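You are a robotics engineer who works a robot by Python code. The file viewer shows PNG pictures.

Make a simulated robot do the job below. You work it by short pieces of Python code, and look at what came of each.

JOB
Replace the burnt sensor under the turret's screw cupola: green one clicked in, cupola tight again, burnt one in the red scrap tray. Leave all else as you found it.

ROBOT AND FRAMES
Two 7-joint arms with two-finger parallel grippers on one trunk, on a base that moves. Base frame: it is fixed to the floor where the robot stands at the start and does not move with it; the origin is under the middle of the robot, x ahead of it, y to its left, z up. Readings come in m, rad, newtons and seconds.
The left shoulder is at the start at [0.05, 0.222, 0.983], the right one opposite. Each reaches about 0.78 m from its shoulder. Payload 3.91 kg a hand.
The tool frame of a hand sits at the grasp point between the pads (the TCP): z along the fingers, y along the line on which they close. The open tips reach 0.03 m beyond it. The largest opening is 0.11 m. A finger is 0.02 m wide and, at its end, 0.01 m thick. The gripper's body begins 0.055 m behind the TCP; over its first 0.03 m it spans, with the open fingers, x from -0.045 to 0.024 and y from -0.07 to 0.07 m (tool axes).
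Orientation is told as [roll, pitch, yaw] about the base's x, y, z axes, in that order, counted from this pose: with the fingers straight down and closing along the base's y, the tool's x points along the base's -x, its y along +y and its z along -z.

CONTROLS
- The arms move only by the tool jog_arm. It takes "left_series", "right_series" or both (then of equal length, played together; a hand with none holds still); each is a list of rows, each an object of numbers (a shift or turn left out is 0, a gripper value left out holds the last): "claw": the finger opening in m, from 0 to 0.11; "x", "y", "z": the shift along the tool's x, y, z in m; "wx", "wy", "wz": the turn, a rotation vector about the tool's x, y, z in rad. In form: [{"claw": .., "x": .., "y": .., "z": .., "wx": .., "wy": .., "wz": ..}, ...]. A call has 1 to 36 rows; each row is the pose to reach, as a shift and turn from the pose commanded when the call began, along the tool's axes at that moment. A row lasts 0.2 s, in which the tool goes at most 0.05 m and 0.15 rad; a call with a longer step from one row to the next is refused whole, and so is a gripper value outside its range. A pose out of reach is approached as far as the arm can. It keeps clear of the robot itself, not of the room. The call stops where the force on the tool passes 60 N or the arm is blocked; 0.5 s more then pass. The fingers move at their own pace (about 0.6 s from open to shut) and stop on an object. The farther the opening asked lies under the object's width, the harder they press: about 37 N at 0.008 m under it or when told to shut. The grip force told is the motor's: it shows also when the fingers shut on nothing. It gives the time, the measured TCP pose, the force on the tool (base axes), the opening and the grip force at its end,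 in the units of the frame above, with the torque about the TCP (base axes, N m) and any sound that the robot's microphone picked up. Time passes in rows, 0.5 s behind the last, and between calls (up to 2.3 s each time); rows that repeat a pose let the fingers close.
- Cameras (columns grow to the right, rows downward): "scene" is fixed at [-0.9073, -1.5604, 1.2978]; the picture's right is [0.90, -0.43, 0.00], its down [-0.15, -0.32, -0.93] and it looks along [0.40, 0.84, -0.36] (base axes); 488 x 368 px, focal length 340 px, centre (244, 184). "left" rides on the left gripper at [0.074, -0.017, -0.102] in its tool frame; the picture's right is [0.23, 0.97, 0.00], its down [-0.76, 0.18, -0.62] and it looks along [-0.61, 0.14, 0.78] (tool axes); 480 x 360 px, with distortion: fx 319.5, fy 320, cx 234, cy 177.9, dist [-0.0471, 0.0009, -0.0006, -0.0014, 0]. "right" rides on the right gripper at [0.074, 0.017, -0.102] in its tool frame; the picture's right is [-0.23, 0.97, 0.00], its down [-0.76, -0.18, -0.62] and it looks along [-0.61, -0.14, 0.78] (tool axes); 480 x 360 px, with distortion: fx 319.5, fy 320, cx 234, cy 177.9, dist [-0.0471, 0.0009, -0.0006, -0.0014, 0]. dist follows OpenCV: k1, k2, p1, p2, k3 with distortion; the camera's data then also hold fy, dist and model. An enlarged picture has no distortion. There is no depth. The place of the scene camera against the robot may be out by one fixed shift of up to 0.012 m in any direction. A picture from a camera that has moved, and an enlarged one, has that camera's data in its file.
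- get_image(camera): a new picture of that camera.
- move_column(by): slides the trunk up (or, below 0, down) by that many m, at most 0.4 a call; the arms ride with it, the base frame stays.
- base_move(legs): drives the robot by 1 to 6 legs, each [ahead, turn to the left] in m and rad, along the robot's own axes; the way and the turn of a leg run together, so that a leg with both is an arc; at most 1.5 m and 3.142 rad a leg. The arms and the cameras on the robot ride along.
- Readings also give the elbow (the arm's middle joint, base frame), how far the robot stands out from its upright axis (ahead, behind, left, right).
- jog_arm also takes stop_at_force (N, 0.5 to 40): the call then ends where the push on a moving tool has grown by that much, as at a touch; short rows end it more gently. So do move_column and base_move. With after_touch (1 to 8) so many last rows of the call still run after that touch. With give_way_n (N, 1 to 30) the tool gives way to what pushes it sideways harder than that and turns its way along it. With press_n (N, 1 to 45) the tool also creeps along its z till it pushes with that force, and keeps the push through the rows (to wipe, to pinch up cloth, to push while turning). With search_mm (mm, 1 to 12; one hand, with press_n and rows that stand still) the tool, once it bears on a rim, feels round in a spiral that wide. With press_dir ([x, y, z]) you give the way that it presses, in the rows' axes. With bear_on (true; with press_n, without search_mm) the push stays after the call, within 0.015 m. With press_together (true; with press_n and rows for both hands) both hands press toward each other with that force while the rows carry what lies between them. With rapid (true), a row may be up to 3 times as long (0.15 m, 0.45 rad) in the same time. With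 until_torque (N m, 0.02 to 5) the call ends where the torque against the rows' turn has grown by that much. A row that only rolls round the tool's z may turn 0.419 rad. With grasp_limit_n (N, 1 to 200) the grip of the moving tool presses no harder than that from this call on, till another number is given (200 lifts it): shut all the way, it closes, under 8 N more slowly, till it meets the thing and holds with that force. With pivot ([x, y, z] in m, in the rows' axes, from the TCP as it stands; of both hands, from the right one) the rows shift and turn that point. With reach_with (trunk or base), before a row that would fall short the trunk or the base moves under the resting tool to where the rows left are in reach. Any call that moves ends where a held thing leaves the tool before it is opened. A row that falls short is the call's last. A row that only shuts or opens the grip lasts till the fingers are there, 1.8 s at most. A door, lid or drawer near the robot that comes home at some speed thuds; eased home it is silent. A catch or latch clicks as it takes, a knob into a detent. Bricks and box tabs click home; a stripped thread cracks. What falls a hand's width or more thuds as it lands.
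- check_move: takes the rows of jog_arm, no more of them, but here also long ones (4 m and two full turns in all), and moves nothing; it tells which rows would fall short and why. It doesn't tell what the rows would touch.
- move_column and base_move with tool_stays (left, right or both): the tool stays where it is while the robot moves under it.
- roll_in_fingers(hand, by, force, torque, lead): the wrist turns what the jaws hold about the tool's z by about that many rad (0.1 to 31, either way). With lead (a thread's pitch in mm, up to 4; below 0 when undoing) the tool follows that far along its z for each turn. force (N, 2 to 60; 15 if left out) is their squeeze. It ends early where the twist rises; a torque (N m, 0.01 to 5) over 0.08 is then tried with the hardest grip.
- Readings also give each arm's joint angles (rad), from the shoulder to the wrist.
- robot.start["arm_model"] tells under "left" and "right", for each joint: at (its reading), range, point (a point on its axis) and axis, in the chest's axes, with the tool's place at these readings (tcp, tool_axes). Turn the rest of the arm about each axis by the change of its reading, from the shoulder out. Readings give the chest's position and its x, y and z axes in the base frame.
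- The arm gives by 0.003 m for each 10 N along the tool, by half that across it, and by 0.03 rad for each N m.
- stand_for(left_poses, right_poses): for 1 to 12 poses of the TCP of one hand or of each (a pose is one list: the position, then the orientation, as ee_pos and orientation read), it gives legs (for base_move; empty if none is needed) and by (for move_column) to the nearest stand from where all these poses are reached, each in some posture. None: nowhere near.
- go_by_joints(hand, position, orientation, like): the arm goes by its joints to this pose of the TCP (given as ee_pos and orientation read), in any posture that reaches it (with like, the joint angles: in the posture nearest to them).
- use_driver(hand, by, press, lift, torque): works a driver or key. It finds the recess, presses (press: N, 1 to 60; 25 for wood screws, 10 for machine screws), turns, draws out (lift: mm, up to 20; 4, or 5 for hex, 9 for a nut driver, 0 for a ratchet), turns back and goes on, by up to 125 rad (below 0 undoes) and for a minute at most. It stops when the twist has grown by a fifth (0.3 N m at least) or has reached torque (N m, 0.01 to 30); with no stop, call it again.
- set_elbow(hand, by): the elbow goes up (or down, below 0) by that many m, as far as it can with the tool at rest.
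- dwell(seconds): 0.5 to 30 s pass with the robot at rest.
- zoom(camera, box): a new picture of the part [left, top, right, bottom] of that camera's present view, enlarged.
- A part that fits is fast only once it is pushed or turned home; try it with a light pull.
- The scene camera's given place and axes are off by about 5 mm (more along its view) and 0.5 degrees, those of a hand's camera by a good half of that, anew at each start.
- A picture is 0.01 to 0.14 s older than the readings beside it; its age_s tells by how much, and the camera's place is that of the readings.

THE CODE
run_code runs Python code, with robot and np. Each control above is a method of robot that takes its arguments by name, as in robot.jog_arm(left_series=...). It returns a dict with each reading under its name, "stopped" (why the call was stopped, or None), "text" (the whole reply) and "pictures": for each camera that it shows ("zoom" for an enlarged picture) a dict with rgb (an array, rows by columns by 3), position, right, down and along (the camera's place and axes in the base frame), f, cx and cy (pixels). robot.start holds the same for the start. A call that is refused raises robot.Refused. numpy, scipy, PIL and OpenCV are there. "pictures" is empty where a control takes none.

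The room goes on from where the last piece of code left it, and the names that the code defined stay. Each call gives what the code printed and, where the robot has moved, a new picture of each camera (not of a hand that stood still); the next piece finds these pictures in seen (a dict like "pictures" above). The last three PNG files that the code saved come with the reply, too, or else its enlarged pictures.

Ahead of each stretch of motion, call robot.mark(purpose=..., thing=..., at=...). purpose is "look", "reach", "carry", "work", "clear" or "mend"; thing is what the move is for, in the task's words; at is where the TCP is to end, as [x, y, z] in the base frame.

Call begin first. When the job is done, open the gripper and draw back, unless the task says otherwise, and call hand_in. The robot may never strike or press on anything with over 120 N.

Request:
begin()

```text
The code runs in /workdir/runs/start0.
clock: 0.0
left_ee_pos: [0.4033, -0.0315, 1.1092]
left_orientation: [-0.001, 0.001, 0.003]
left_contact_force: [-0.5, -0.5, 0.2]
left_moment: [0.0, 0.01, 0.03]
left_grip_width: 0.1101
left_grasp_force: 0.1
left_joint angles: [2.236, -0.023, -1.44, 0.963, -1.044, 2.011, -1.988]
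left_elbow: [0.2807, 0.194, 1.1678]
right_ee_pos: [0.2717, -0.3361, 1.1311]
right_orientation: [-0.002, -0.001, 0.0]
right_contact_force: [0.1, 0.2, 0.0]
right_moment: [0.01, -0.01, -0.03]
right_grip_width: 0.1102
right_grasp_force: 0.1
right_joint angles: [0.134, 2.272, 0.543, 1.691, -0.696, 2.011, -2.656]
right_elbow: [0.0374, -0.4437, 1.1849]
trunk travel left (down, up): [-0.225, 0.257]
robot x, y, heading: [-0.0006, 0.0002, -0.001]
stands out: [0.447, 0.293, 0.293, 0.516]
chest position: [0.0006, 0.0003, 0.9825]
chest axes: [[1.0, 0.0, 0.0], [0.0, 1.0, 0.0], [0.0, 0.0, 1.0]]
at 0 s; pictures: scene, right, left
```

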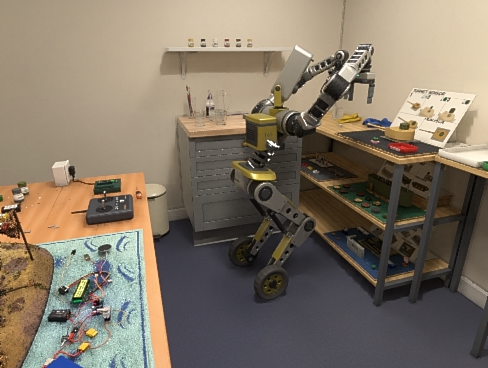

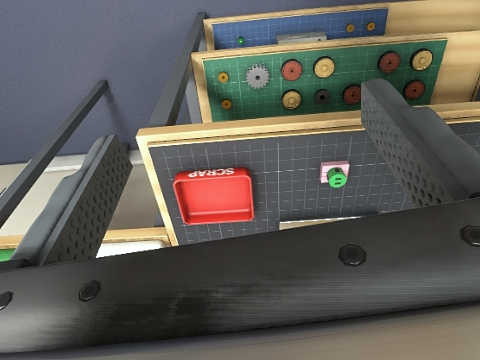

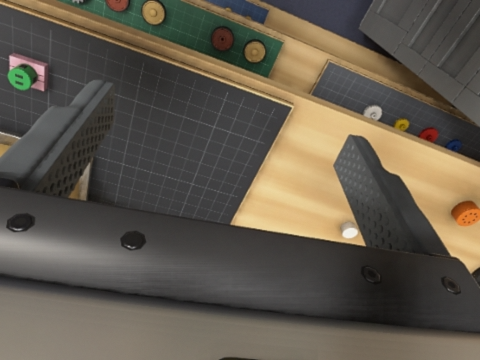

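```python
import numpy as np, json
from PIL import Image
print(robot.start.keys())
for k,p in robot.start['pictures'].items():
    print(k,{a:(b if a!='rgb' else b.shape) for a,b in p.items()})
z=robot.zoom(camera='scene',box=[385,80,485,155])
print(z['text'])
z=robot.zoom(camera='scene',box=[345,105,445,180])
z=robot.zoom(camera='right',box=[290,140,390,215])
print(robot.start['arm_model'])
```

```text
dict_keys(['stopped', 'text', 'clock', 'left_ee_pos', 'left_orientation', 'left_contact_force', 'left_moment', 'left_grip_width', 'left_grasp_force', 'left_joint angles', 'left_elbow', 'right_ee_pos', 'right_orientation', 'right_contact_force', 'right_moment', 'right_grip_width', 'right_grasp_force', 'right_joint angles', 'right_elbow', 'trunk travel left (down, up)', 'robot x, y, heading', 'stands out', 'chest position', 'chest axes', 'pictures', 'arm_model'])
scene {'position': array([-0.9073, -1.5604,  1.2978]), 'right': array([ 0.9032, -0.4293,  0.    ]), 'down': array([-0.153 , -0.3219, -0.9343]), 'along': array([ 0.4011,  0.8439, -0.3564]), 'f': 339.7, 'cx': 244.0, 'cy': 184.0, 'age_s': 0.065, 'rgb': (368, 488, 3)}
right {'position': array([ 0.1982, -0.3187,  1.2308]), 'right': array([ 0.2273,  0.9738, -0.0028]), 'down': array([ 0.7618, -0.176 ,  0.6235]), 'along': array([ 0.6067, -0.1439, -0.7818]), 'f': 319.5, 'cx': 234.0, 'cy': 177.9, 'fy': 320.0, 'dist': array([-0.0471,  0.0009, -0.0006, -0.0014,  0.    ]), 'model': 'radial', 'age_s': 0.03, 'rgb': (360, 480, 3)}
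left {'position': array([ 0.3275, -0.0499,  1.2132]), 'right': array([-2.280e-01,  9.736e-01,  8.000e-04]), 'down': array([0.7614, 0.1777, 0.6234]), 'along': array([ 0.6067,  0.1427, -0.7819]), 'f': 319.5, 'cx': 234.0, 'cy': 177.9, 'fy': 320.0, 'dist': array([-0.0471,  0.0009, -0.0006, -0.0014,  0.    ]), 'model': 'radial', 'age_s': 0.033, 'rgb': (360, 480, 3)}
4.88 times; it has an f, cx and cy of its own
{'left': {'at': [2.23524, -0.02304, -1.43937, 0.9636, -1.04353, 2.00992, -1.98845], 'range': [[-1.15192, 2.96706], [-0.40143, 2.56563], [-2.56563, 2.56563], [0.03491, 2.51327], [-2.86234, 2.86234], [-2.00713, 2.00713], [-3.00197, 3.00197]], 'point': [[0.05, 0.1578, 0.0], [0.05, 0.2222, 0.0], [0.1203, 0.2202, 0.055], [0.2823, 0.1956, 0.1852], [0.3302, 0.1303, 0.2335], [0.4023, -0.0317, 0.3167], [0.4023, -0.0317, 0.2617]], 'axis': [[0.0, -1.0, 0.0], [-0.6166, 0.0, 0.7873], [-0.7871, 0.023, -0.6164], [0.6089, -0.1311, -0.7823], [-0.368, 0.827, -0.425], [0.9137, 0.4064, -0.0002], [0.0003, -0.0001, 1.0]], 'slides': [False, False, False, False, False, False, False], 'tcp': [0.4022, -0.0317, 0.1267], 'tool_axes': [[-1.0, -0.0009, 0.0003], [-0.0009, 1.0, 0.0001], [-0.0003, 0.0001, -1.0]]}, 'right': {'at': [0.13352, 2.27312, 0.54192, 1.69105, -0.69639, 2.00992, -2.65691], 'range': [[-1.15192, 2.96706], [-0.40143, 2.56563], [-2.56563, 2.56563], [0.03491, 2.51327], [-2.86234, 2.86234], [-2.00713, 2.00713], [-3.00197, 3.00197]], 'point': [[0.05, -0.1578, 0.0], [0.05, -0.2222, 0.0], [0.0423, -0.2904, 0.0572], [0.0403, -0.4428, 0.2006], [0.1144, -0.4182, 0.2536], [0.2713, -0.3355, 0.3366], [0.2713, -0.3356, 0.2816]], 'axis': [[0.0, -1.0, 0.0], [-0.9911, 0.0, -0.1332], [-0.086, -0.7634, 0.6402], [-0.5983, 0.5534, 0.5795], [0.8012, 0.4224, 0.4238], [-0.4655, 0.885, -0.002], [-0.0004,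 -0.0025, -1.0]], 'slides': [False, False, False, False, False, False, False], 'tcp': [0.2712, -0.3359, 0.1466], 'tool_axes': [[-1.0, 0.0005, 0.0004], [0.0005, 1.0, -0.0025], [-0.0004, -0.0025, -1.0]]}}
at 0 s; pictures: 002_zoom.png, 003_zoom.png, 004_zoom.png
```

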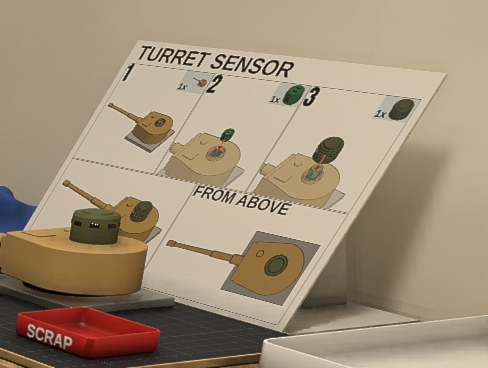

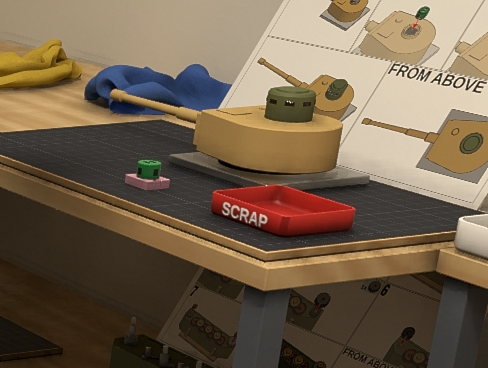

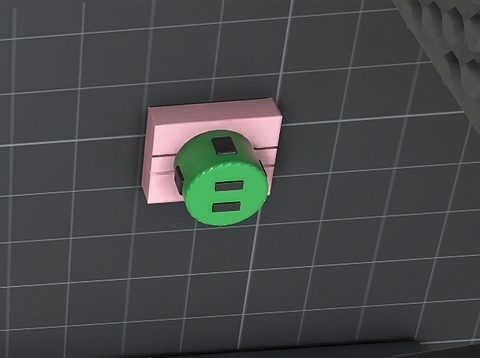

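```python
Z={}
for n,b in dict(a=[405,88,445,118],b=[432,92,472,122],c=[385,113,425,143]).items():
    Z[n]=robot.zoom(camera='scene',box=b)['pictures']['zoom']
    Image.fromarray(Z[n]['rgb']).resize((976,736),Image.LANCZOS).save(f'z{n}.png')
```

```text
at 0 s; pictures: za.png, zb.png, zc.png
```

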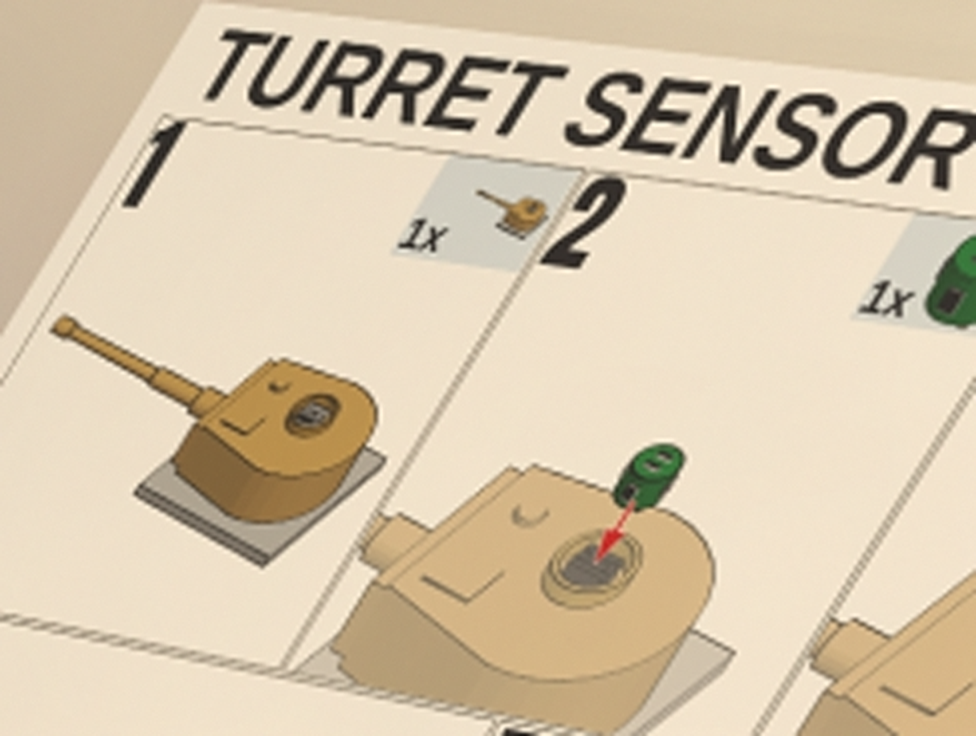

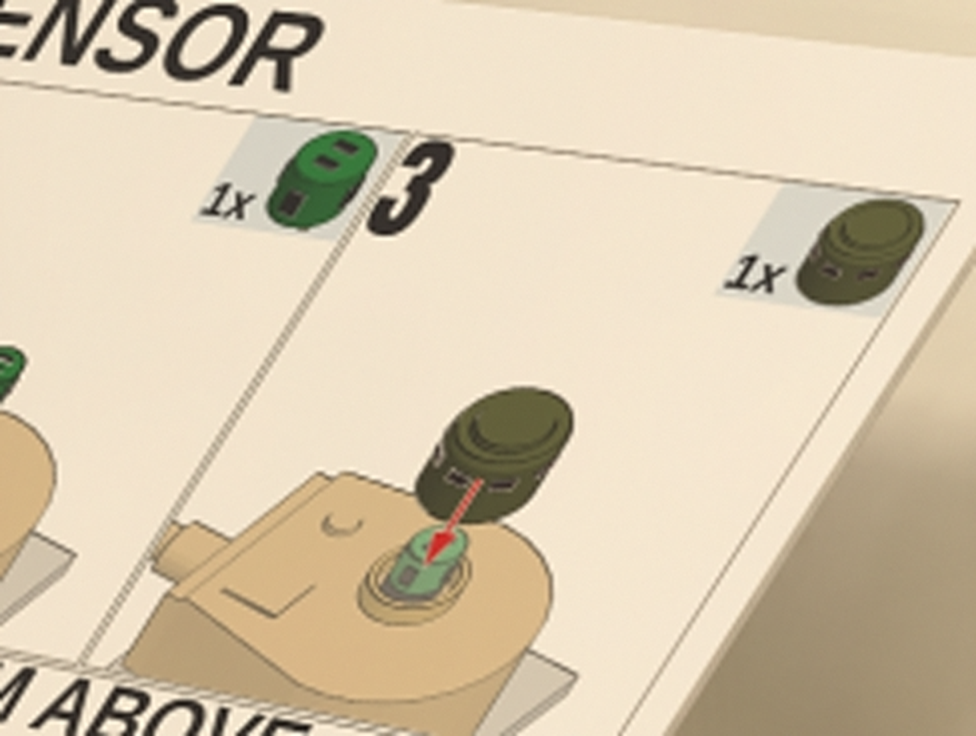

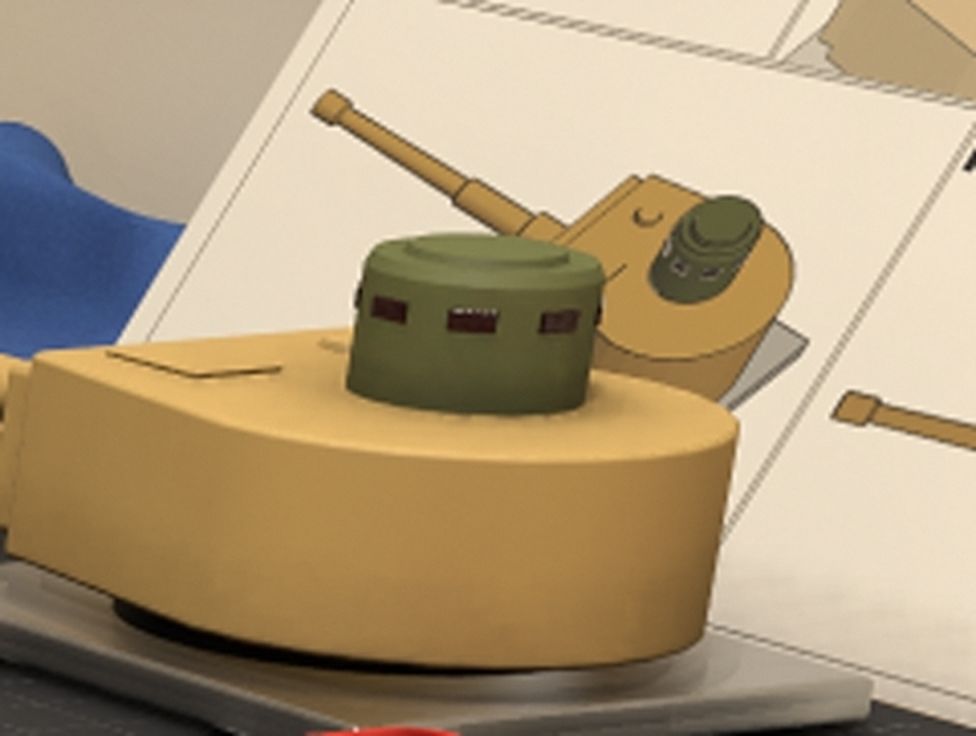

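```python
import cv2
from scipy.spatial.transform import Rotation as Rot
def ray(p,u,v):
    f=p['f']; fy=p.get('fy',f)
    if 'dist' in p and p['dist'] is not None and np.any(np.array(p['dist'])!=0):
        K=np.array([[f,0,p['cx']],[0,fy,p['cy']],[0,0,1.]])
        x,y=cv2.undistortPoints(np.array([[[u,v]]],float),K,np.array(p['dist'],float))[0,0]
    else:
        x,y=(u-p['cx'])/f,(v-p['cy'])/fy
    d=np.array(p['right'])*x+np.array(p['down'])*y+np.array(p['along'])
    return np.array(p['position']),d/np.linalg.norm(d)
def proj(p,X):
    X=np.atleast_2d(X)-np.array(p['position'])
    c=np.stack([X@np.array(p['right']),X@np.array(p['down']),X@np.array(p['along'])],1)
    f=p['f']; fy=p.get('fy',f)
    K=np.array([[f,0,p['cx']],[0,fy,p['cy']],[0,0,1.]])
    d=np.array(p['dist'],float) if p.get('dist') is not None else np.zeros(5)
    return cv2.projectPoints(c,np.zeros(3),np.zeros(3),K,d)[0][:,0]
def tri(*obs):
    A=np.zeros((3,3));b=np.zeros(3);R=[]
    for p,u,v in obs:
        o,d=ray(p,u,v);M=np.eye(3)-np.outer(d,d);A+=M;b+=M@o;R.append((o,M))
    X=np.linalg.solve(A,b)
    return X,[round(float(np.linalg.norm(M@(X-o))),4) for o,M in R]
def onz(p,u,v,z):
    o,d=ray(p,u,v);return o+d*(z-o[2])/d[2]
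def zoom(cam,box,name=None,s=2):
    p=robot.zoom(camera=cam,box=box)['pictures']['zoom']
    if name:
        im=Image.fromarray(p['rgb']); im.resize((im.width*s,im.height*s),Image.LANCZOS).save(name+'.png')
    return p
np.set_printoptions(precision=4,suppress=True)
S0=robot.start['pictures']
Z['s1']=zoom('scene',[360,110,440,170],'s1')
Z['r1']=zoom('right',[160,120,400,300],'r1')
Z['l1']=zoom('left',[0,40,120,130],'l1')
for k in ['s1','r1','l1']: print({a:b for a,b in Z[k].items() if a!='rgb'},Z[k]['rgb'].shape)
```

```text
{'position': array([-0.9073, -1.5604,  1.2978]), 'right': array([ 0.9032, -0.4293,  0.    ]), 'down': array([-0.153 , -0.3219, -0.9343]), 'along': array([ 0.4011,  0.8439, -0.3564]), 'f': 2072.3, 'cx': -707.6, 'cy': 452.4, 'age_s': 0.065} (368, 488, 3)
{'position': array([ 0.1982, -0.3187,  1.2308]), 'right': array([ 0.2273,  0.9738, -0.0028]), 'down': array([ 0.7618, -0.176 ,  0.6235]), 'along': array([ 0.6067, -0.1439, -0.7818]), 'f': 624.4, 'cx': 146.7, 'cy': 114.5, 'age_s': 0.03} (358, 480, 3)
{'position': array([ 0.3275, -0.0499,  1.2132]), 'right': array([-0.228 ,  0.9736,  0.0008]), 'down': array([0.7614, 0.1777, 0.6234]), 'along': array([ 0.6067,  0.1427, -0.7819]), 'f': 1206.7, 'cx': 912.7, 'cy': 538.5, 'age_s': 0.033} (358, 480, 3)
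at 0 s; pictures: s1.png, r1.png, l1.png
```

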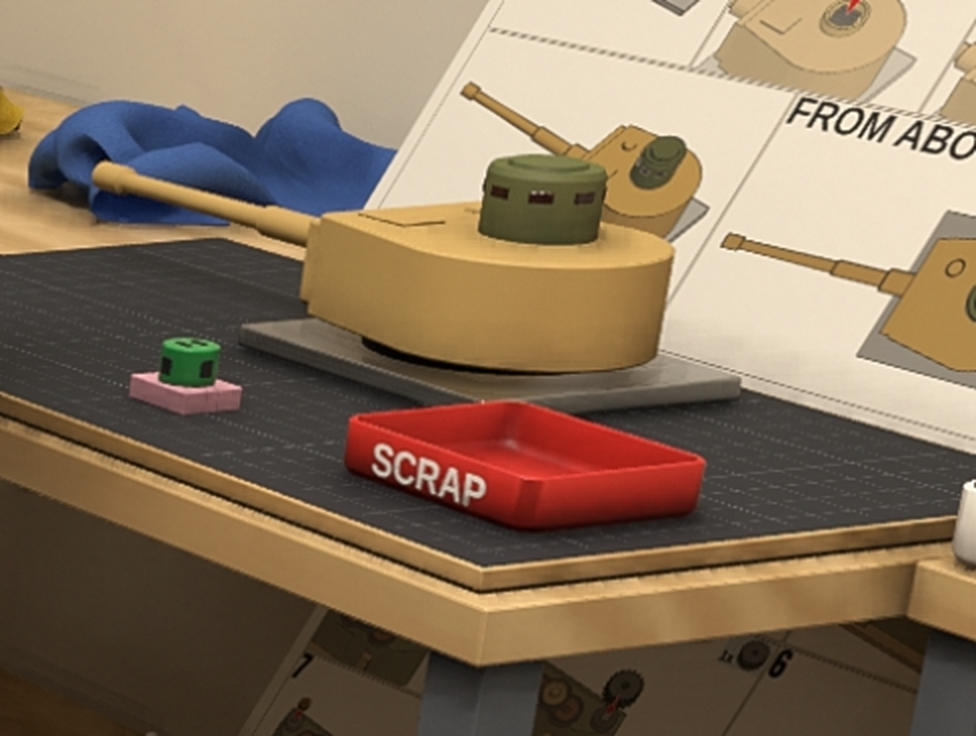

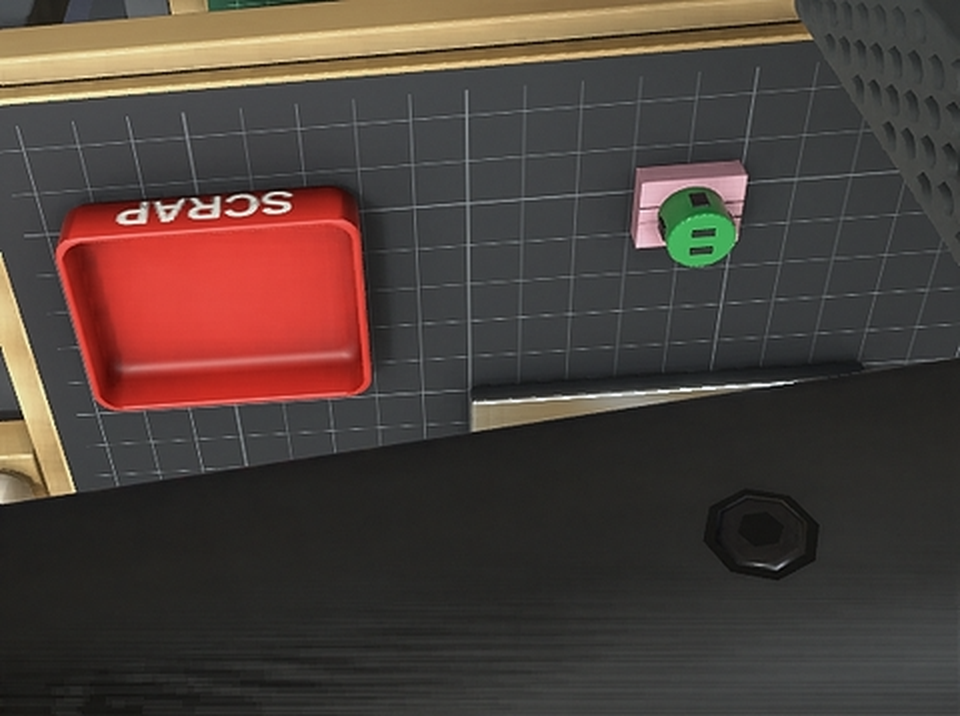

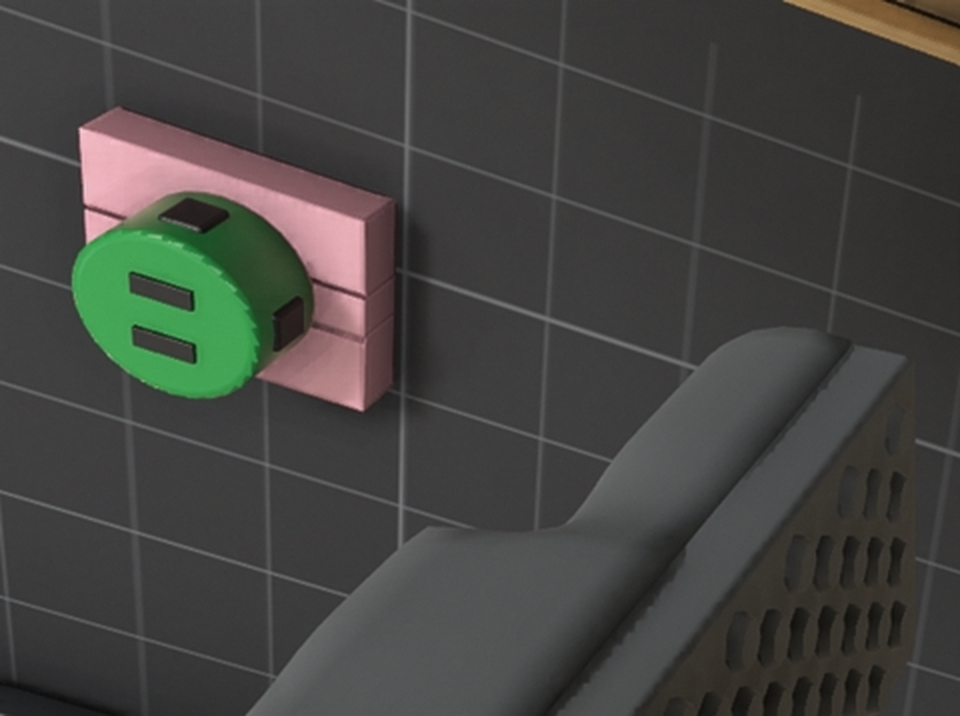

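```python
def o(k,u,v,s=2): return (Z[k],(u+0.5)/s-0.5,(v+0.5)/s-0.5)
print('sensor top',tri(o('r1',702,241),o('l1',163,316)),tri(o('r1',702,241),o('l1',163,316),o('s1',191,345)))
# foam corners
print('foam near-right top',tri(o('r1',637,181),o('l1',80,129)), 'near-left top',tri(o('r1',747,175),o('l1',365,219)))
print('foam near-right bot',tri(o('r1',636,168),o('l1',121,108)), 'near-left bot',tri(o('r1',741,161),o('l1',394,199)))
print(tri(o('r1',637,181),o('l1',80,129),o('s1',181,393)),tri(o('r1',747,175),o('l1',365,219),o('s1',131,376)))
print('plate corner top',tri(o('r1',472,402),o('s1',560,405)))
print('tray corners', tri(o('r1',60,245),o('s1',525,482)),tri(o('r1',356,226),o('s1',349,418)),tri(o('r1',370,392),o('s1',515,402)),tri(o('r1',103,407),o('s1',704,459)))
```

```text
sensor top (array([ 0.5004, -0.2429,  0.8896]), [0.0001, 0.0001]) (array([ 0.504 , -0.2439,  0.8814]), [0.0036, 0.0035, 0.0043])
foam near-right top (array([ 0.4848, -0.2605,  0.87  ]), [0.0005, 0.0005]) near-left top (array([ 0.4881, -0.2227,  0.8728]), [0.0, 0.0])
foam near-right bot (array([ 0.4842, -0.2592,  0.8625]), [0.0001, 0.0001]) near-left bot (array([ 0.4881, -0.2226,  0.8644]), [0.0, 0.0])
(array([ 0.4859, -0.2606,  0.8646]), [0.0022, 0.0032, 0.0043]) (array([ 0.4918, -0.2235,  0.8639]), [0.0037, 0.0034, 0.0039])
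plate corner top (array([ 0.6118, -0.3394,  0.8549]), [0.0092, 0.0092])
tray corners (array([ 0.4565, -0.466 ,  0.877 ]), [0.0038, 0.0038]) (array([ 0.4749, -0.3603,  0.8754]), [0.0024, 0.0024]) (array([ 0.5585, -0.3714,  0.8764]), [0.0029, 0.0029]) (array([ 0.54  , -0.4779,  0.8792]), [0.0028, 0.0028])
at 0 s; pictures: none, as the robot has not moved
```

```python
pts=[(np.array([0.5004,-0.2429,0.8896]),(191,345)),(np.array([0.4848,-0.2605,0.8705]),(181,393)),(np.array([0.4881,-0.2227,0.872]),(131,376))]
sh=[]
for X,(u,v) in pts:
    oo,d=ray(*o('s1',u,v)); e=(X-oo)-d*((X-oo)@d); sh.append(e); print(e)
sh=np.mean(sh,0)
def fix(p): 
    q=dict(p); q['position']=np.array(p['position'])+sh; return q
Z['s1c']=fix(Z['s1']); Z['cc']=fix(Z['c'])
zm=0.863
print('tray',[tri(o('r1',*a),o('s1c',*b)) for a,b in [((60,245),(525,482)),((356,226),(349,418)),((370,392),(515,402)),((103,407),(704,459))]])
print('mat corner',tri((S0['right'],149,146),o('s1c',482,568)))
for n,(u,v) in dict(A=(241,345),C=(739,397)).items(): print(n,onz(*o('s1c',u,v),zm))
for n,(u,v) in dict(A=(241,326),B=(555,404),C=(739,379)).items(): print(n,onz(*o('s1c',u,v),zm+0.009))
print(onz(*o('r1',472,402),zm+0.009),onz(*o('r1',473,388),zm),onz(*o('r1',860,366),zm))
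for z in [0.93,0.94,0.95,0.96,0.97]:
    print(z,'top',onz(*o('s1c',546,163),z),'base',onz(*o('s1c',538,232),z-0.033), 'muzzle',onz(*o('s1c',100,177),z-0.03))
Z['l2']=zoom('left',[0,110,160,230],'l2')
```

```text
[0.0007 0.0028 0.0113]
[ 0.0028 -0.0001  0.0086]
[0.0006 0.0029 0.0108]
tray [(array([ 0.4533, -0.4647,  0.8859]), [0.0006, 0.0006]), (array([ 0.4701, -0.3608,  0.8855]), [0.0004, 0.0004]), (array([ 0.5531, -0.3719,  0.8858]), [0.0005, 0.0005]), (array([ 0.5362, -0.4768,  0.8877]), [0.0009, 0.0009])]
mat corner (array([ 0.4052, -0.4887,  0.8622]), [0.0017, 0.0017])
A [ 0.6077 -0.1738  0.863 ]
C [ 0.7306 -0.3433  0.863 ]
A [ 0.6066 -0.1733  0.872 ]
B [ 0.6148 -0.3425  0.872 ]
C [ 0.7261 -0.345   0.872 ]
[ 0.5819 -0.3338  0.872 ] [ 0.5832 -0.3326  0.863 ] [ 0.6062 -0.1755  0.863 ]
0.93 top [ 0.8052 -0.162   0.93  ] base [ 0.8045 -0.1646  0.897 ] muzzle [0.7033 0.0199 0.9   ]
0.94 top [ 0.7599 -0.1989  0.94  ] base [ 0.7629 -0.1985  0.907 ] muzzle [ 0.6638 -0.0188  0.91  ]
0.95 top [ 0.7147 -0.2359  0.95  ] base [ 0.7213 -0.2324  0.917 ] muzzle [ 0.6244 -0.0575  0.92  ]
0.96 top [ 0.6694 -0.2728  0.96  ] base [ 0.6797 -0.2663  0.927 ] muzzle [ 0.585  -0.0962  0.93  ]
0.97 top [ 0.6242 -0.3097  0.97  ] base [ 0.6381 -0.3002  0.937 ] muzzle [ 0.5455 -0.1349  0.94  ]
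at 0 s; pictures: l2.png
```

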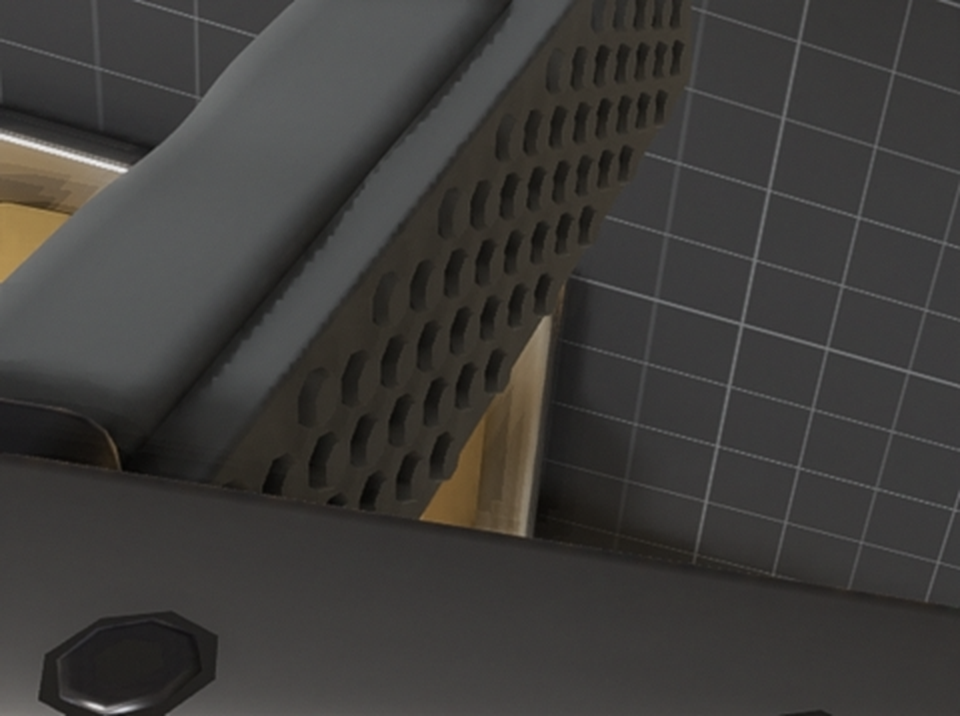

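```python
Z['s2']=zoom('scene',[200,130,440,320],'s2')
Z['s3']=zoom('scene',[220,30,420,180],'s3')
yaw=-0.14
P=[[0.66,-0.28,0.95,0,0,yaw],[0.66,-0.28,1.03,0,0,yaw],[0.5,-0.243,0.89,0,0,yaw],[0.503,-0.419,0.9,0,0,yaw]]
try:
    r=robot.stand_for(right_poses=P); print(r['text'])
except Exception as e: print(e)
for uv in [(137,131),(300,116),(360,110),(470,103)]: print('R edge',onz(S0['right'],*uv,0.853))
for uv in [(100,22),(300,92),(470,162)]: print('L edge',onz(S0['left'],*uv,0.853))
```

```text
legs: [[0.15, 0.0]]
by: 0.2
R edge [ 0.3823 -0.4983  0.853 ]
R edge [ 0.4098 -0.2801  0.853 ]
R edge [ 0.4184 -0.2024  0.853 ]
R edge [ 0.4394 -0.059   0.853 ]
L edge [ 0.4352 -0.169   0.853 ]
L edge [0.4616 0.0628 0.853 ]
L edge [0.5022 0.3379 0.853 ]
at 0 s; pictures: scene, s2.png, s3.png
```

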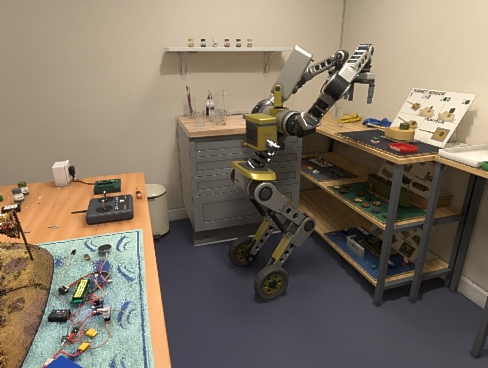

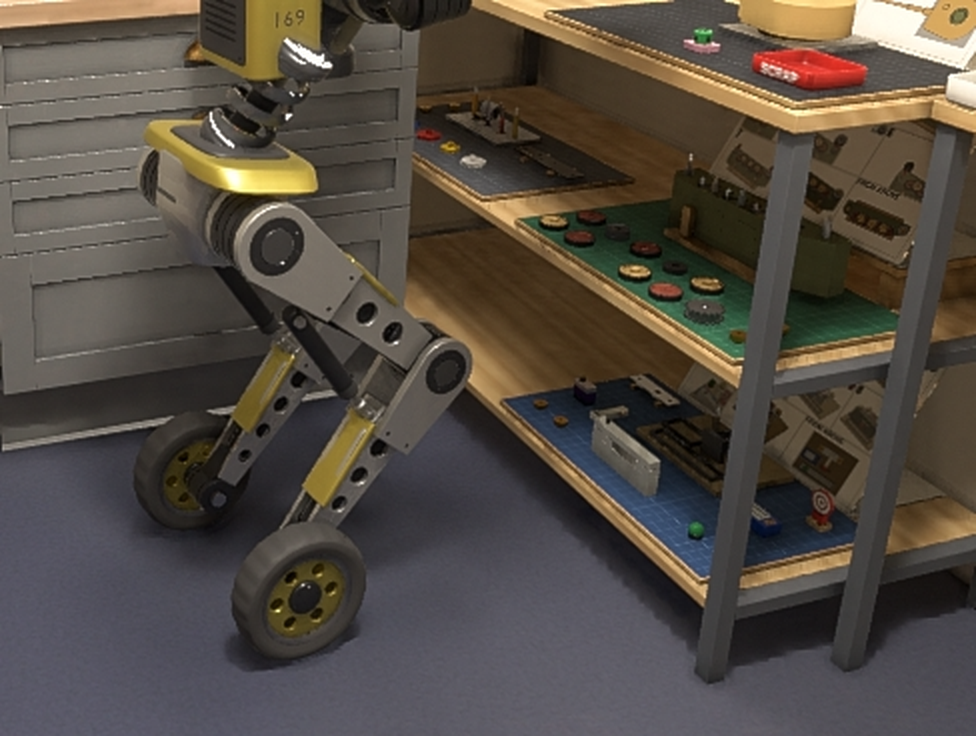

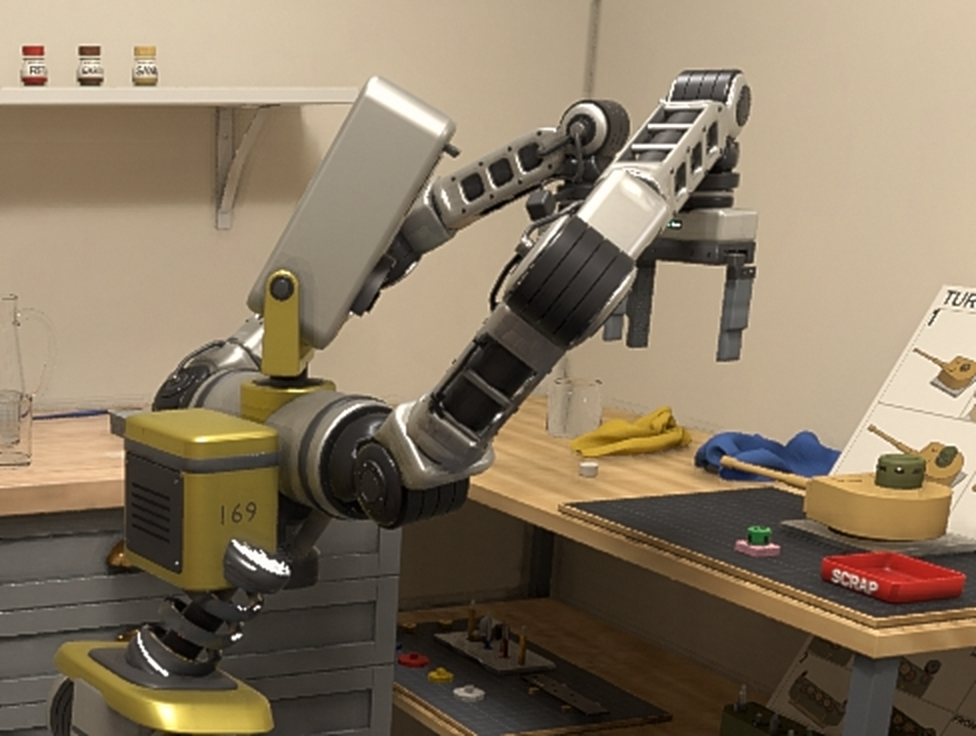

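```python
def ony(p,u,v,y):
    oo,d=ray(p,u,v);return oo+d*(y-oo[1])/d[1]
Z['s2c']=fix(Z['s2'])
for y in [-0.16,-0.2,-0.24]: print('knee',ony(*o('s2c',472,368),y),'hip',ony(*o('s2c',278,245),y),'wheel',ony(*o('s2c',305,597),y-0.04))
print('cab floor',onz(*o('s2c',5,448),0),onz(*o('s2c',165,420),0),'bench leg',onz(*o('s2c',712,680),0))
print('cab corner',tri((S0['left'],358,28),o('s2c',405,300)))
AM=robot.start['arm_model']
def fk(hand,q,chest=np.zeros(3),Rc=np.eye(3)):
    m=AM[hand]; T=np.eye(4); el=None
    for i in range(7):
        a=np.array(m['axis'][i]);a=a/np.linalg.norm(a);p=np.array(m['point'][i])
        R=Rot.from_rotvec(a*(q[i]-m['at'][i])).as_matrix()
        if i==3: el=T[:3,:3]@p+T[:3,3]
        E=np.eye(4);E[:3,:3]=R;E[:3,3]=p-R@p;T=T@E
    pos=T[:3,:3]@np.array(m['tcp'])+T[:3,3]
    R=T[:3,:3]@np.array(m['tool_axes']).T
    return chest+Rc@pos,Rc@R,chest+Rc@el
R0=np.diag([-1.,1,-1])
def Rof(rpy): return Rot.from_euler('xyz',rpy).as_matrix()@R0
from scipy.optimize import least_squares
def ik(hand,pos,R,q0,chest,w=0.003):
    rg=np.array(AM[hand]['range']); q0=np.clip(q0,rg[:,0]+1e-3,rg[:,1]-1e-3)
    def f(q):
        p,Rq,_=fk(hand,q,chest)
        return np.r_[p-pos,0.2*Rot.from_matrix(Rq@R.T).as_rotvec(),w*(q-q0)]
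    s=least_squares(f,q0,bounds=(rg[:,0],rg[:,1]))
    return s.x,np.linalg.norm(s.fun[:6])
q0=np.array(robot.start['right_joint angles'])
for bx,bz in [(0.12,0.15),(0.12,0.2),(0.15,0.15),(0.15,0.2),(0.15,0.1)]:
    ch=np.array([bx,0,0.9825+bz]); q=q0; print(bx,bz)
    for p in [[0.66,-0.28,1.03],[0.66,-0.28,0.94],[0.5,-0.243,0.89],[0.503,-0.419,0.9]]:
        q,e=ik('right',np.array(p),Rof([0,0,-0.14]),q,ch); print('  ',p,q.round(2),round(e,4),fk('right',q,ch)[2].round(2))
```

```text
knee [ 0.2164 -0.16    0.3905] hip [-0.119  -0.16    0.6477] wheel [-0.0824 -0.2     0.105 ]
knee [ 0.1843 -0.2     0.4167] hip [-0.1415 -0.2     0.6666] wheel [-0.1067 -0.24    0.1404]
knee [ 0.1522 -0.24    0.443 ] hip [-0.164  -0.24    0.6855] wheel [-0.1309 -0.28    0.1759]
cab floor [-0.2996  0.5502  0.    ] [0.0167 0.5158 0.    ] bench leg [ 0.4241 -0.4976  0.    ]
cab corner (array([0.4619, 0.3556, 0.2362]), [0.0058, 0.0058])
0.12 0.15
   [0.66, -0.28, 1.03] [-0.97  2.57  0.77  1.23 -0.95  1.37 -2.61] 0.0001 [ 0.39 -0.37  1.27]
   [0.66, -0.28, 0.94] [-1.12  2.56  0.73  1.28 -1.01  1.18 -2.58] 0.0 [ 0.41 -0.38  1.23]
   [0.5, -0.243, 0.89] [-0.93  2.35  0.57  2.06 -1.37  0.93 -2.02] 0.0001 [ 0.35 -0.43  1.25]
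   [0.503, -0.419, 0.9] [-0.71  1.88  0.39  1.83 -1.42  1.19 -2.61] 0.0001 [ 0.25 -0.5   1.2 ]
0.12 0.2
   [0.66, -0.28, 1.03] [-1.04  2.57  0.72  1.27 -0.96  1.25 -2.6 ] 0.0001 [ 0.4  -0.37  1.3 ]
   [0.66, -0.28, 0.94] [-1.15  2.57  0.63  1.34 -0.99  1.   -2.57] 0.0104 [ 0.41 -0.37  1.27]
   [0.5, -0.243, 0.89] [-1.01  2.49  0.43  2.02 -1.41  0.72 -1.98] 0.0001 [ 0.38 -0.4   1.3 ]
   [0.503, -0.419, 0.9] [-0.8   2.04  0.23  1.79 -1.34  0.91 -2.62] 0.0001 [ 0.28 -0.49  1.26]
0.15 0.15
   [0.66, -0.28, 1.03] [-0.82  2.57  0.59  1.41 -0.85  1.26 -2.6 ] 0.0 [ 0.4  -0.38  1.3 ]
   [0.66, -0.28, 0.94] [-0.98  2.57  0.55  1.46 -0.92  1.06 -2.56] 0.0 [ 0.42 -0.38  1.26]
   [0.5, -0.243, 0.89] [-0.76  2.5   0.32  2.18 -1.29  0.71 -2.  ] 0.0001 [ 0.38 -0.39  1.3 ]
   [0.503, -0.419, 0.9] [-0.42  2.13 -0.11  1.94 -1.21  0.89 -2.67] 0.0001 [ 0.28 -0.48  1.27]
0.15 0.2
   [0.66, -0.28, 1.03] [-0.9   2.57  0.56  1.45 -0.88  1.14 -2.58] 0.0 [ 0.41 -0.38  1.33]
   [0.66, -0.28, 0.94] [-1.1   2.57  0.56  1.44 -0.98  0.97 -2.53] 0.0 [ 0.44 -0.38  1.28]
   [0.5, -0.243, 0.89] [-0.98  2.45  0.4   2.13 -1.52  0.71 -1.86] 0.0002 [ 0.4  -0.41  1.3 ]
   [0.503, -0.419, 0.9] [-0.64  2.    0.05  1.9  -1.39  0.88 -2.58] 0.0001 [ 0.29 -0.49  1.27]
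0.15 0.1
   [0.66, -0.28, 1.03] [-0.77  2.57  0.65  1.34 -0.84  1.4  -2.61] 0.0001 [ 0.39 -0.37  1.26]
   [0.66, -0.28, 0.94] [-0.9   2.54  0.6   1.44 -0.91  1.19 -2.56] 0.0 [ 0.41 -0.38  1.23]
   [0.5, -0.243, 0.89] [-0.64  2.4   0.4   2.2  -1.2   0.91 -2.07] 0.0001 [ 0.35 -0.42  1.25]
   [0.503, -0.419, 0.9] [-0.23  2.09 -0.1   1.95 -1.19  1.08 -2.68] 0.0001 [ 0.25 -0.48  1.22]
at 0 s; pictures: none, as the robot has not moved
```

```python
robot.mark(purpose='reach',thing='cupola',at=[0.66,-0.28,0.95])
r=robot.move_column(by=0.14); print(r['text'])
Z['s2']=zoom('scene',[200,130,440,320],'s2'); Z['s2c']=fix(Z['s2'])
```

```text
clock: 2.3
left_ee_pos: [0.4022, -0.031, 1.2485]
left_orientation: [-0.001, 0.001, 0.003]
left_contact_force: [-0.4, -1.2, -0.3]
left_moment: [-0.01, 0.01, 0.0]
left_grip_width: 0.1101
left_grasp_force: 0.0
left_joint angles: [2.234, -0.023, -1.436, 0.963, -1.045, 2.012, -1.988]
left_elbow: [0.282, 0.1959, 1.3075]
right_ee_pos: [0.2707, -0.3369, 1.2701]
right_orientation: [-0.002, -0.001, 0.0]
right_contact_force: [-0.4, 0.4, 0.6]
right_moment: [0.0, 0.01, 0.02]
right_grip_width: 0.1102
right_grasp_force: 0.0
right_joint angles: [0.134, 2.274, 0.541, 1.689, -0.696, 2.011, -2.658]
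right_elbow: [0.0411, -0.4442, 1.3213]
trunk travel left (down, up): [-0.365, 0.117]
robot x, y, heading: [-0.0006, 0.0002, -0.001]
stands out: [0.447, 0.293, 0.293, 0.516]
chest position: [0.0005, -0.0002, 1.1219]
chest axes: [[1.0, 0.0, 0.0], [0.0, 1.0, 0.0], [0.0, 0.0, 1.0]]
at 2 s; pictures: scene, right, left, s2.png
```

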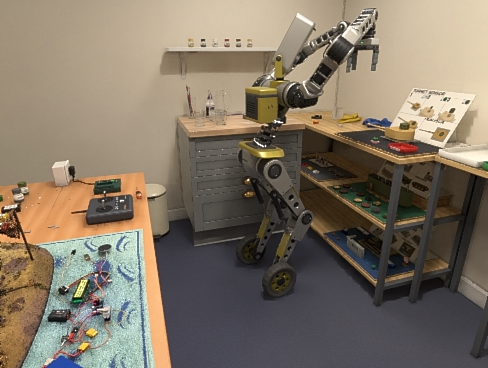

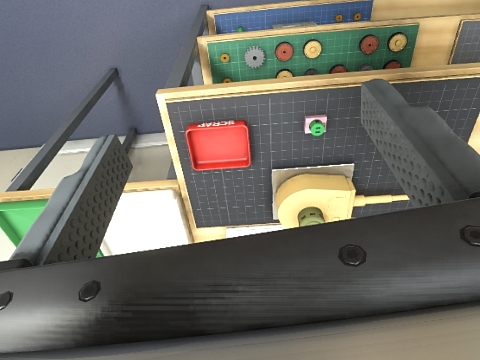

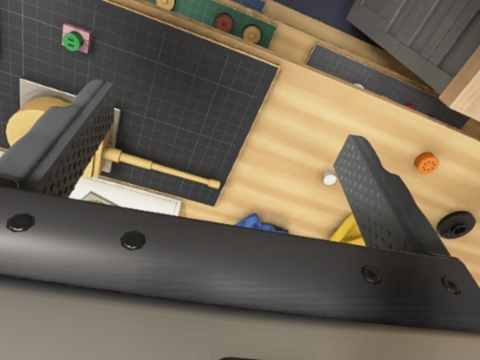

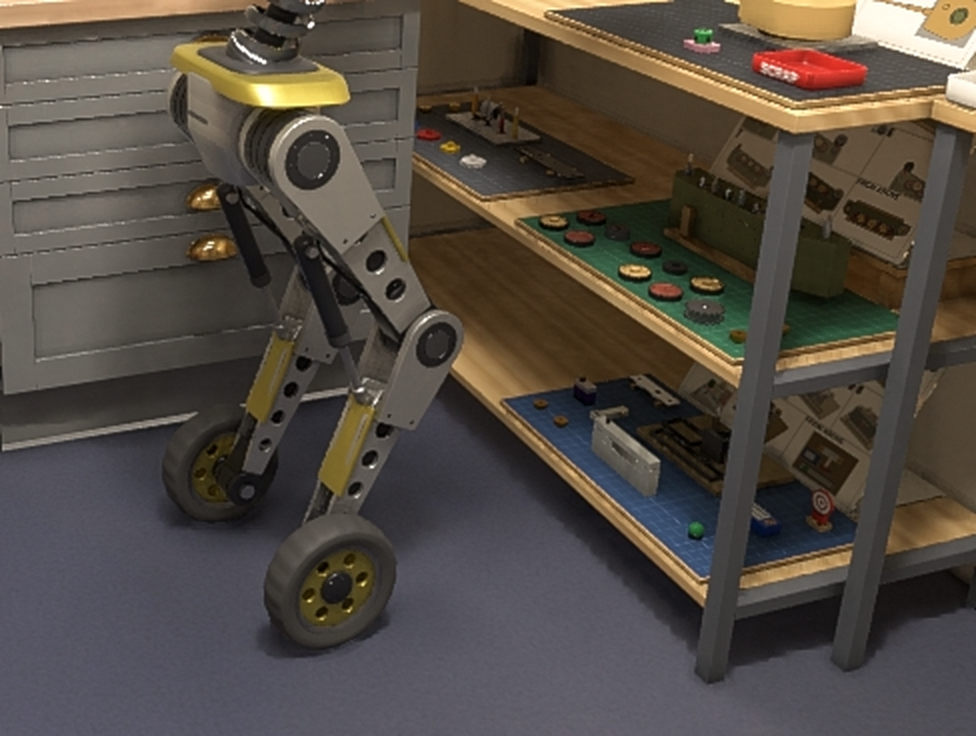

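```python
Z['r2']=zoom('right',[255,150,375,240])
r=robot.base_move(legs=[[0.13,0.0]]); print(r['text'])
ST=r
pr=robot.get_image(camera='right')['pictures']['right']; pl=robot.get_image(camera='left')['pictures']['left']
c=proj(pr,[0.66,-0.27,0.94])[0]; print(c)
Z['r3']=zoom('right',[int(c[0]-50),int(c[1]-42),int(c[0]+50),int(c[1]+33)],'r3')
c=proj(pl,[0.66,-0.27,0.94])[0]; print(c)
Z['l3']=zoom('left',[0,max(0,int(c[1]-45)),120,max(0,int(c[1]-45))+90],'l3')
```

```text
clock: 4.0
left_ee_pos: [0.5292, -0.0324, 1.2508]
left_orientation: [-0.001, -0.001, 0.0]
left_contact_force: [-0.4, 0.8, 0.0]
left_moment: [0.0, -0.04, -0.03]
left_grip_width: 0.1101
left_grasp_force: 0.0
left_joint angles: [2.236, -0.023, -1.436, 0.963, -1.045, 2.012, -1.988]
left_elbow: [0.4121, 0.1932, 1.308]
right_ee_pos: [0.3982, -0.3364, 1.2687]
right_orientation: [-0.003, -0.001, -0.002]
right_contact_force: [-0.5, -0.5, 0.3]
right_moment: [0.01, 0.01, 0.01]
right_grip_width: 0.1102
right_grasp_force: 0.2
right_joint angles: [0.133, 2.276, 0.543, 1.688, -0.695, 2.011, -2.658]
right_elbow: [0.1676, -0.4442, 1.3213]
trunk travel left (down, up): [-0.364, 0.118]
robot x, y, heading: [0.1274, 0.0013, -0.004]
stands out: [0.447, 0.293, 0.293, 0.516]
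chest position: [0.128, -0.0002, 1.1213]
chest axes: [[1.0, -0.0017, 0.0004], [0.0017, 1.0, 0.0], [-0.0004, 0.0, 1.0]]
[308.0334 163.718 ]
[38.6523 72.5745]
at 4 s; pictures: scene, right, left, r3.png, l3.png
```

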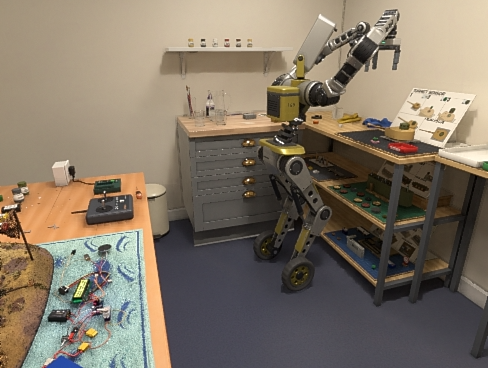

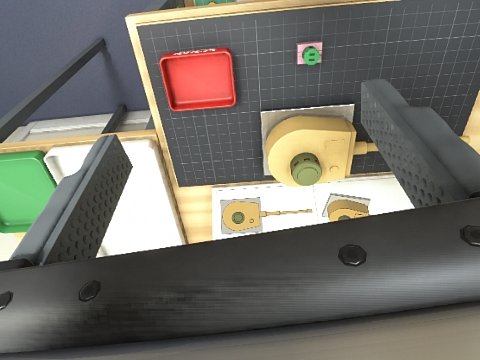

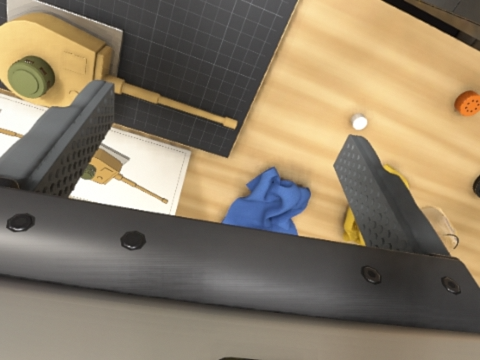

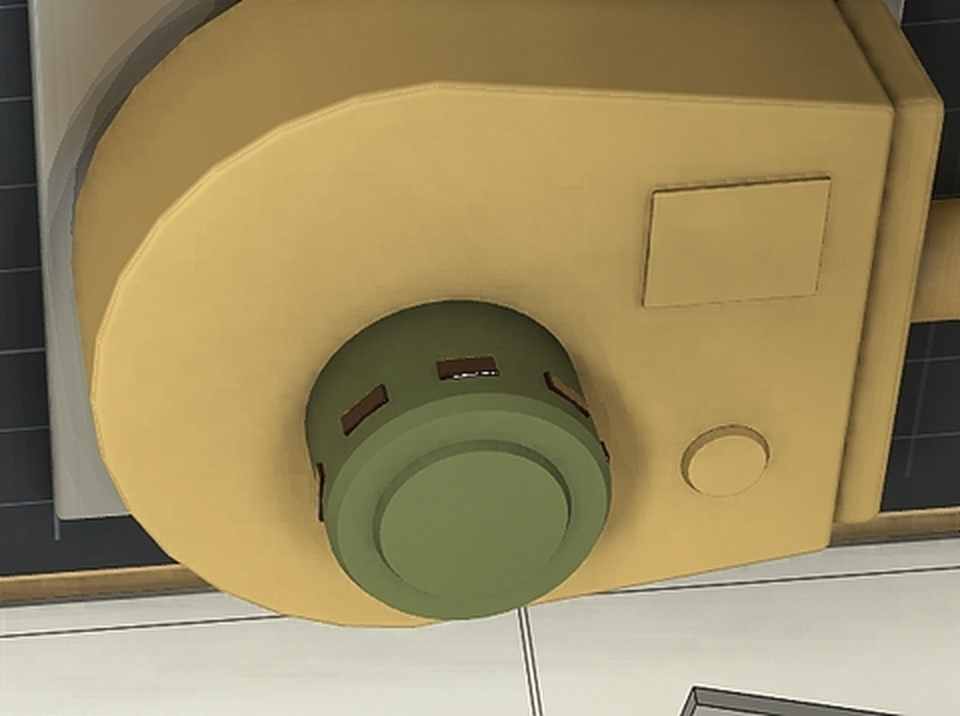

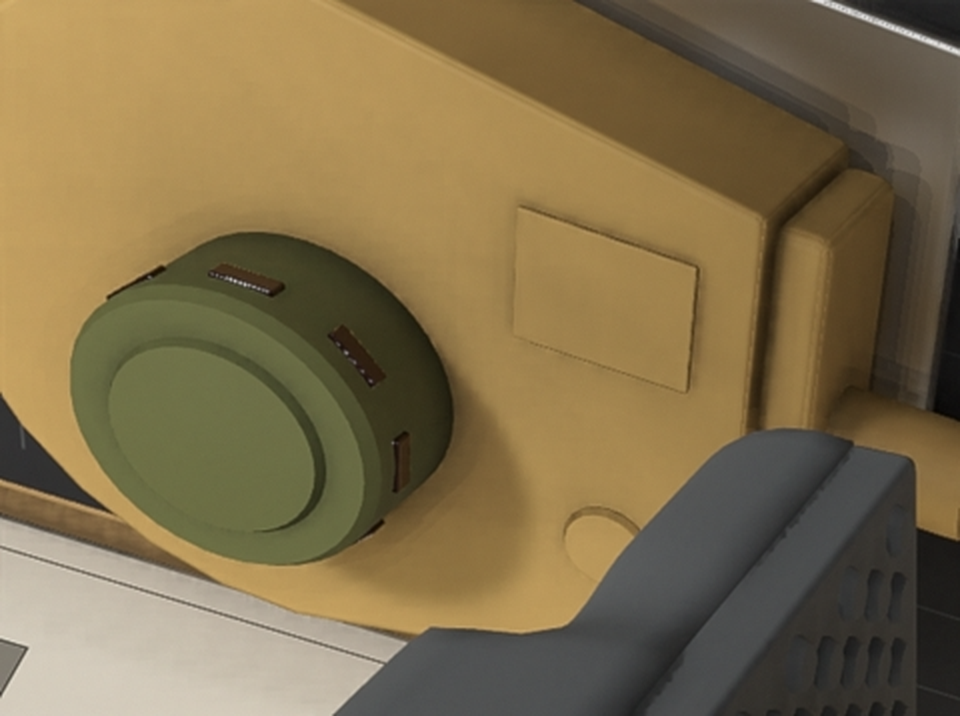

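```python
print('top',tri(o('r3',474,526),o('l3',211,439)),tri(o('r3',474,526),o('l3',211,439),o('s1c',546,162)))
for a,b in [((653,192),(518,208)),((830,178),(697,267)),((816,294),(687,391)),((644,306),(514,336)),((891,110),(762,220))]:
    print(tri(o('r3',*a),o('l3',*b)))
def circ(C,r,n=90):
    t=np.linspace(0,2*np.pi,n);return np.c_[C[0]+r*np.cos(t),C[1]+r*np.sin(t),np.full(n,C[2])]
def overlay(p,curves,name,s=2):
    im=np.array(Image.fromarray(p['rgb']).resize((p['rgb'].shape[1]*s,p['rgb'].shape[0]*s),Image.LANCZOS)).copy()
    for cv_ in curves:
        for u,v in proj(p,cv_):
            if abs(u)<5000 and abs(v)<5000: cv2.circle(im,(int(round((u+.5)*s-.5)),int(round((v+.5)*s-.5))),1,(255,0,255),-1)
    Image.fromarray(im).save(name+'.png')
C=tri(o('r3',474,526),o('l3',211,439))[0]
cs=[circ(C,0.016),circ(C-[0,0,0.005],0.0235),circ(C-[0,0,0.033],0.024)]
overlay(Z['r3'],cs,'o1');overlay(Z['l3'],cs,'o2');overlay(Z['cc'],cs,'o3')
```

```text
top (array([ 0.6635, -0.2755,  0.967 ]), [0.0002, 0.0002]) (array([ 0.6657, -0.2763,  0.9627]), [0.0016, 0.0014, 0.0014])
(array([ 0.626 , -0.2365,  0.9343]), [0.0005, 0.0005])
(array([ 0.6292, -0.2076,  0.935 ]), [0.0003, 0.0003])
(array([ 0.6519, -0.2104,  0.9357]), [0.0, 0.0])
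(array([ 0.6487, -0.2393,  0.9347]), [0.0003, 0.0003])
(array([ 0.6193, -0.197 ,  0.9332]), [0.0003, 0.0003])
at 4 s; pictures: o1.png, o2.png, o3.png
```

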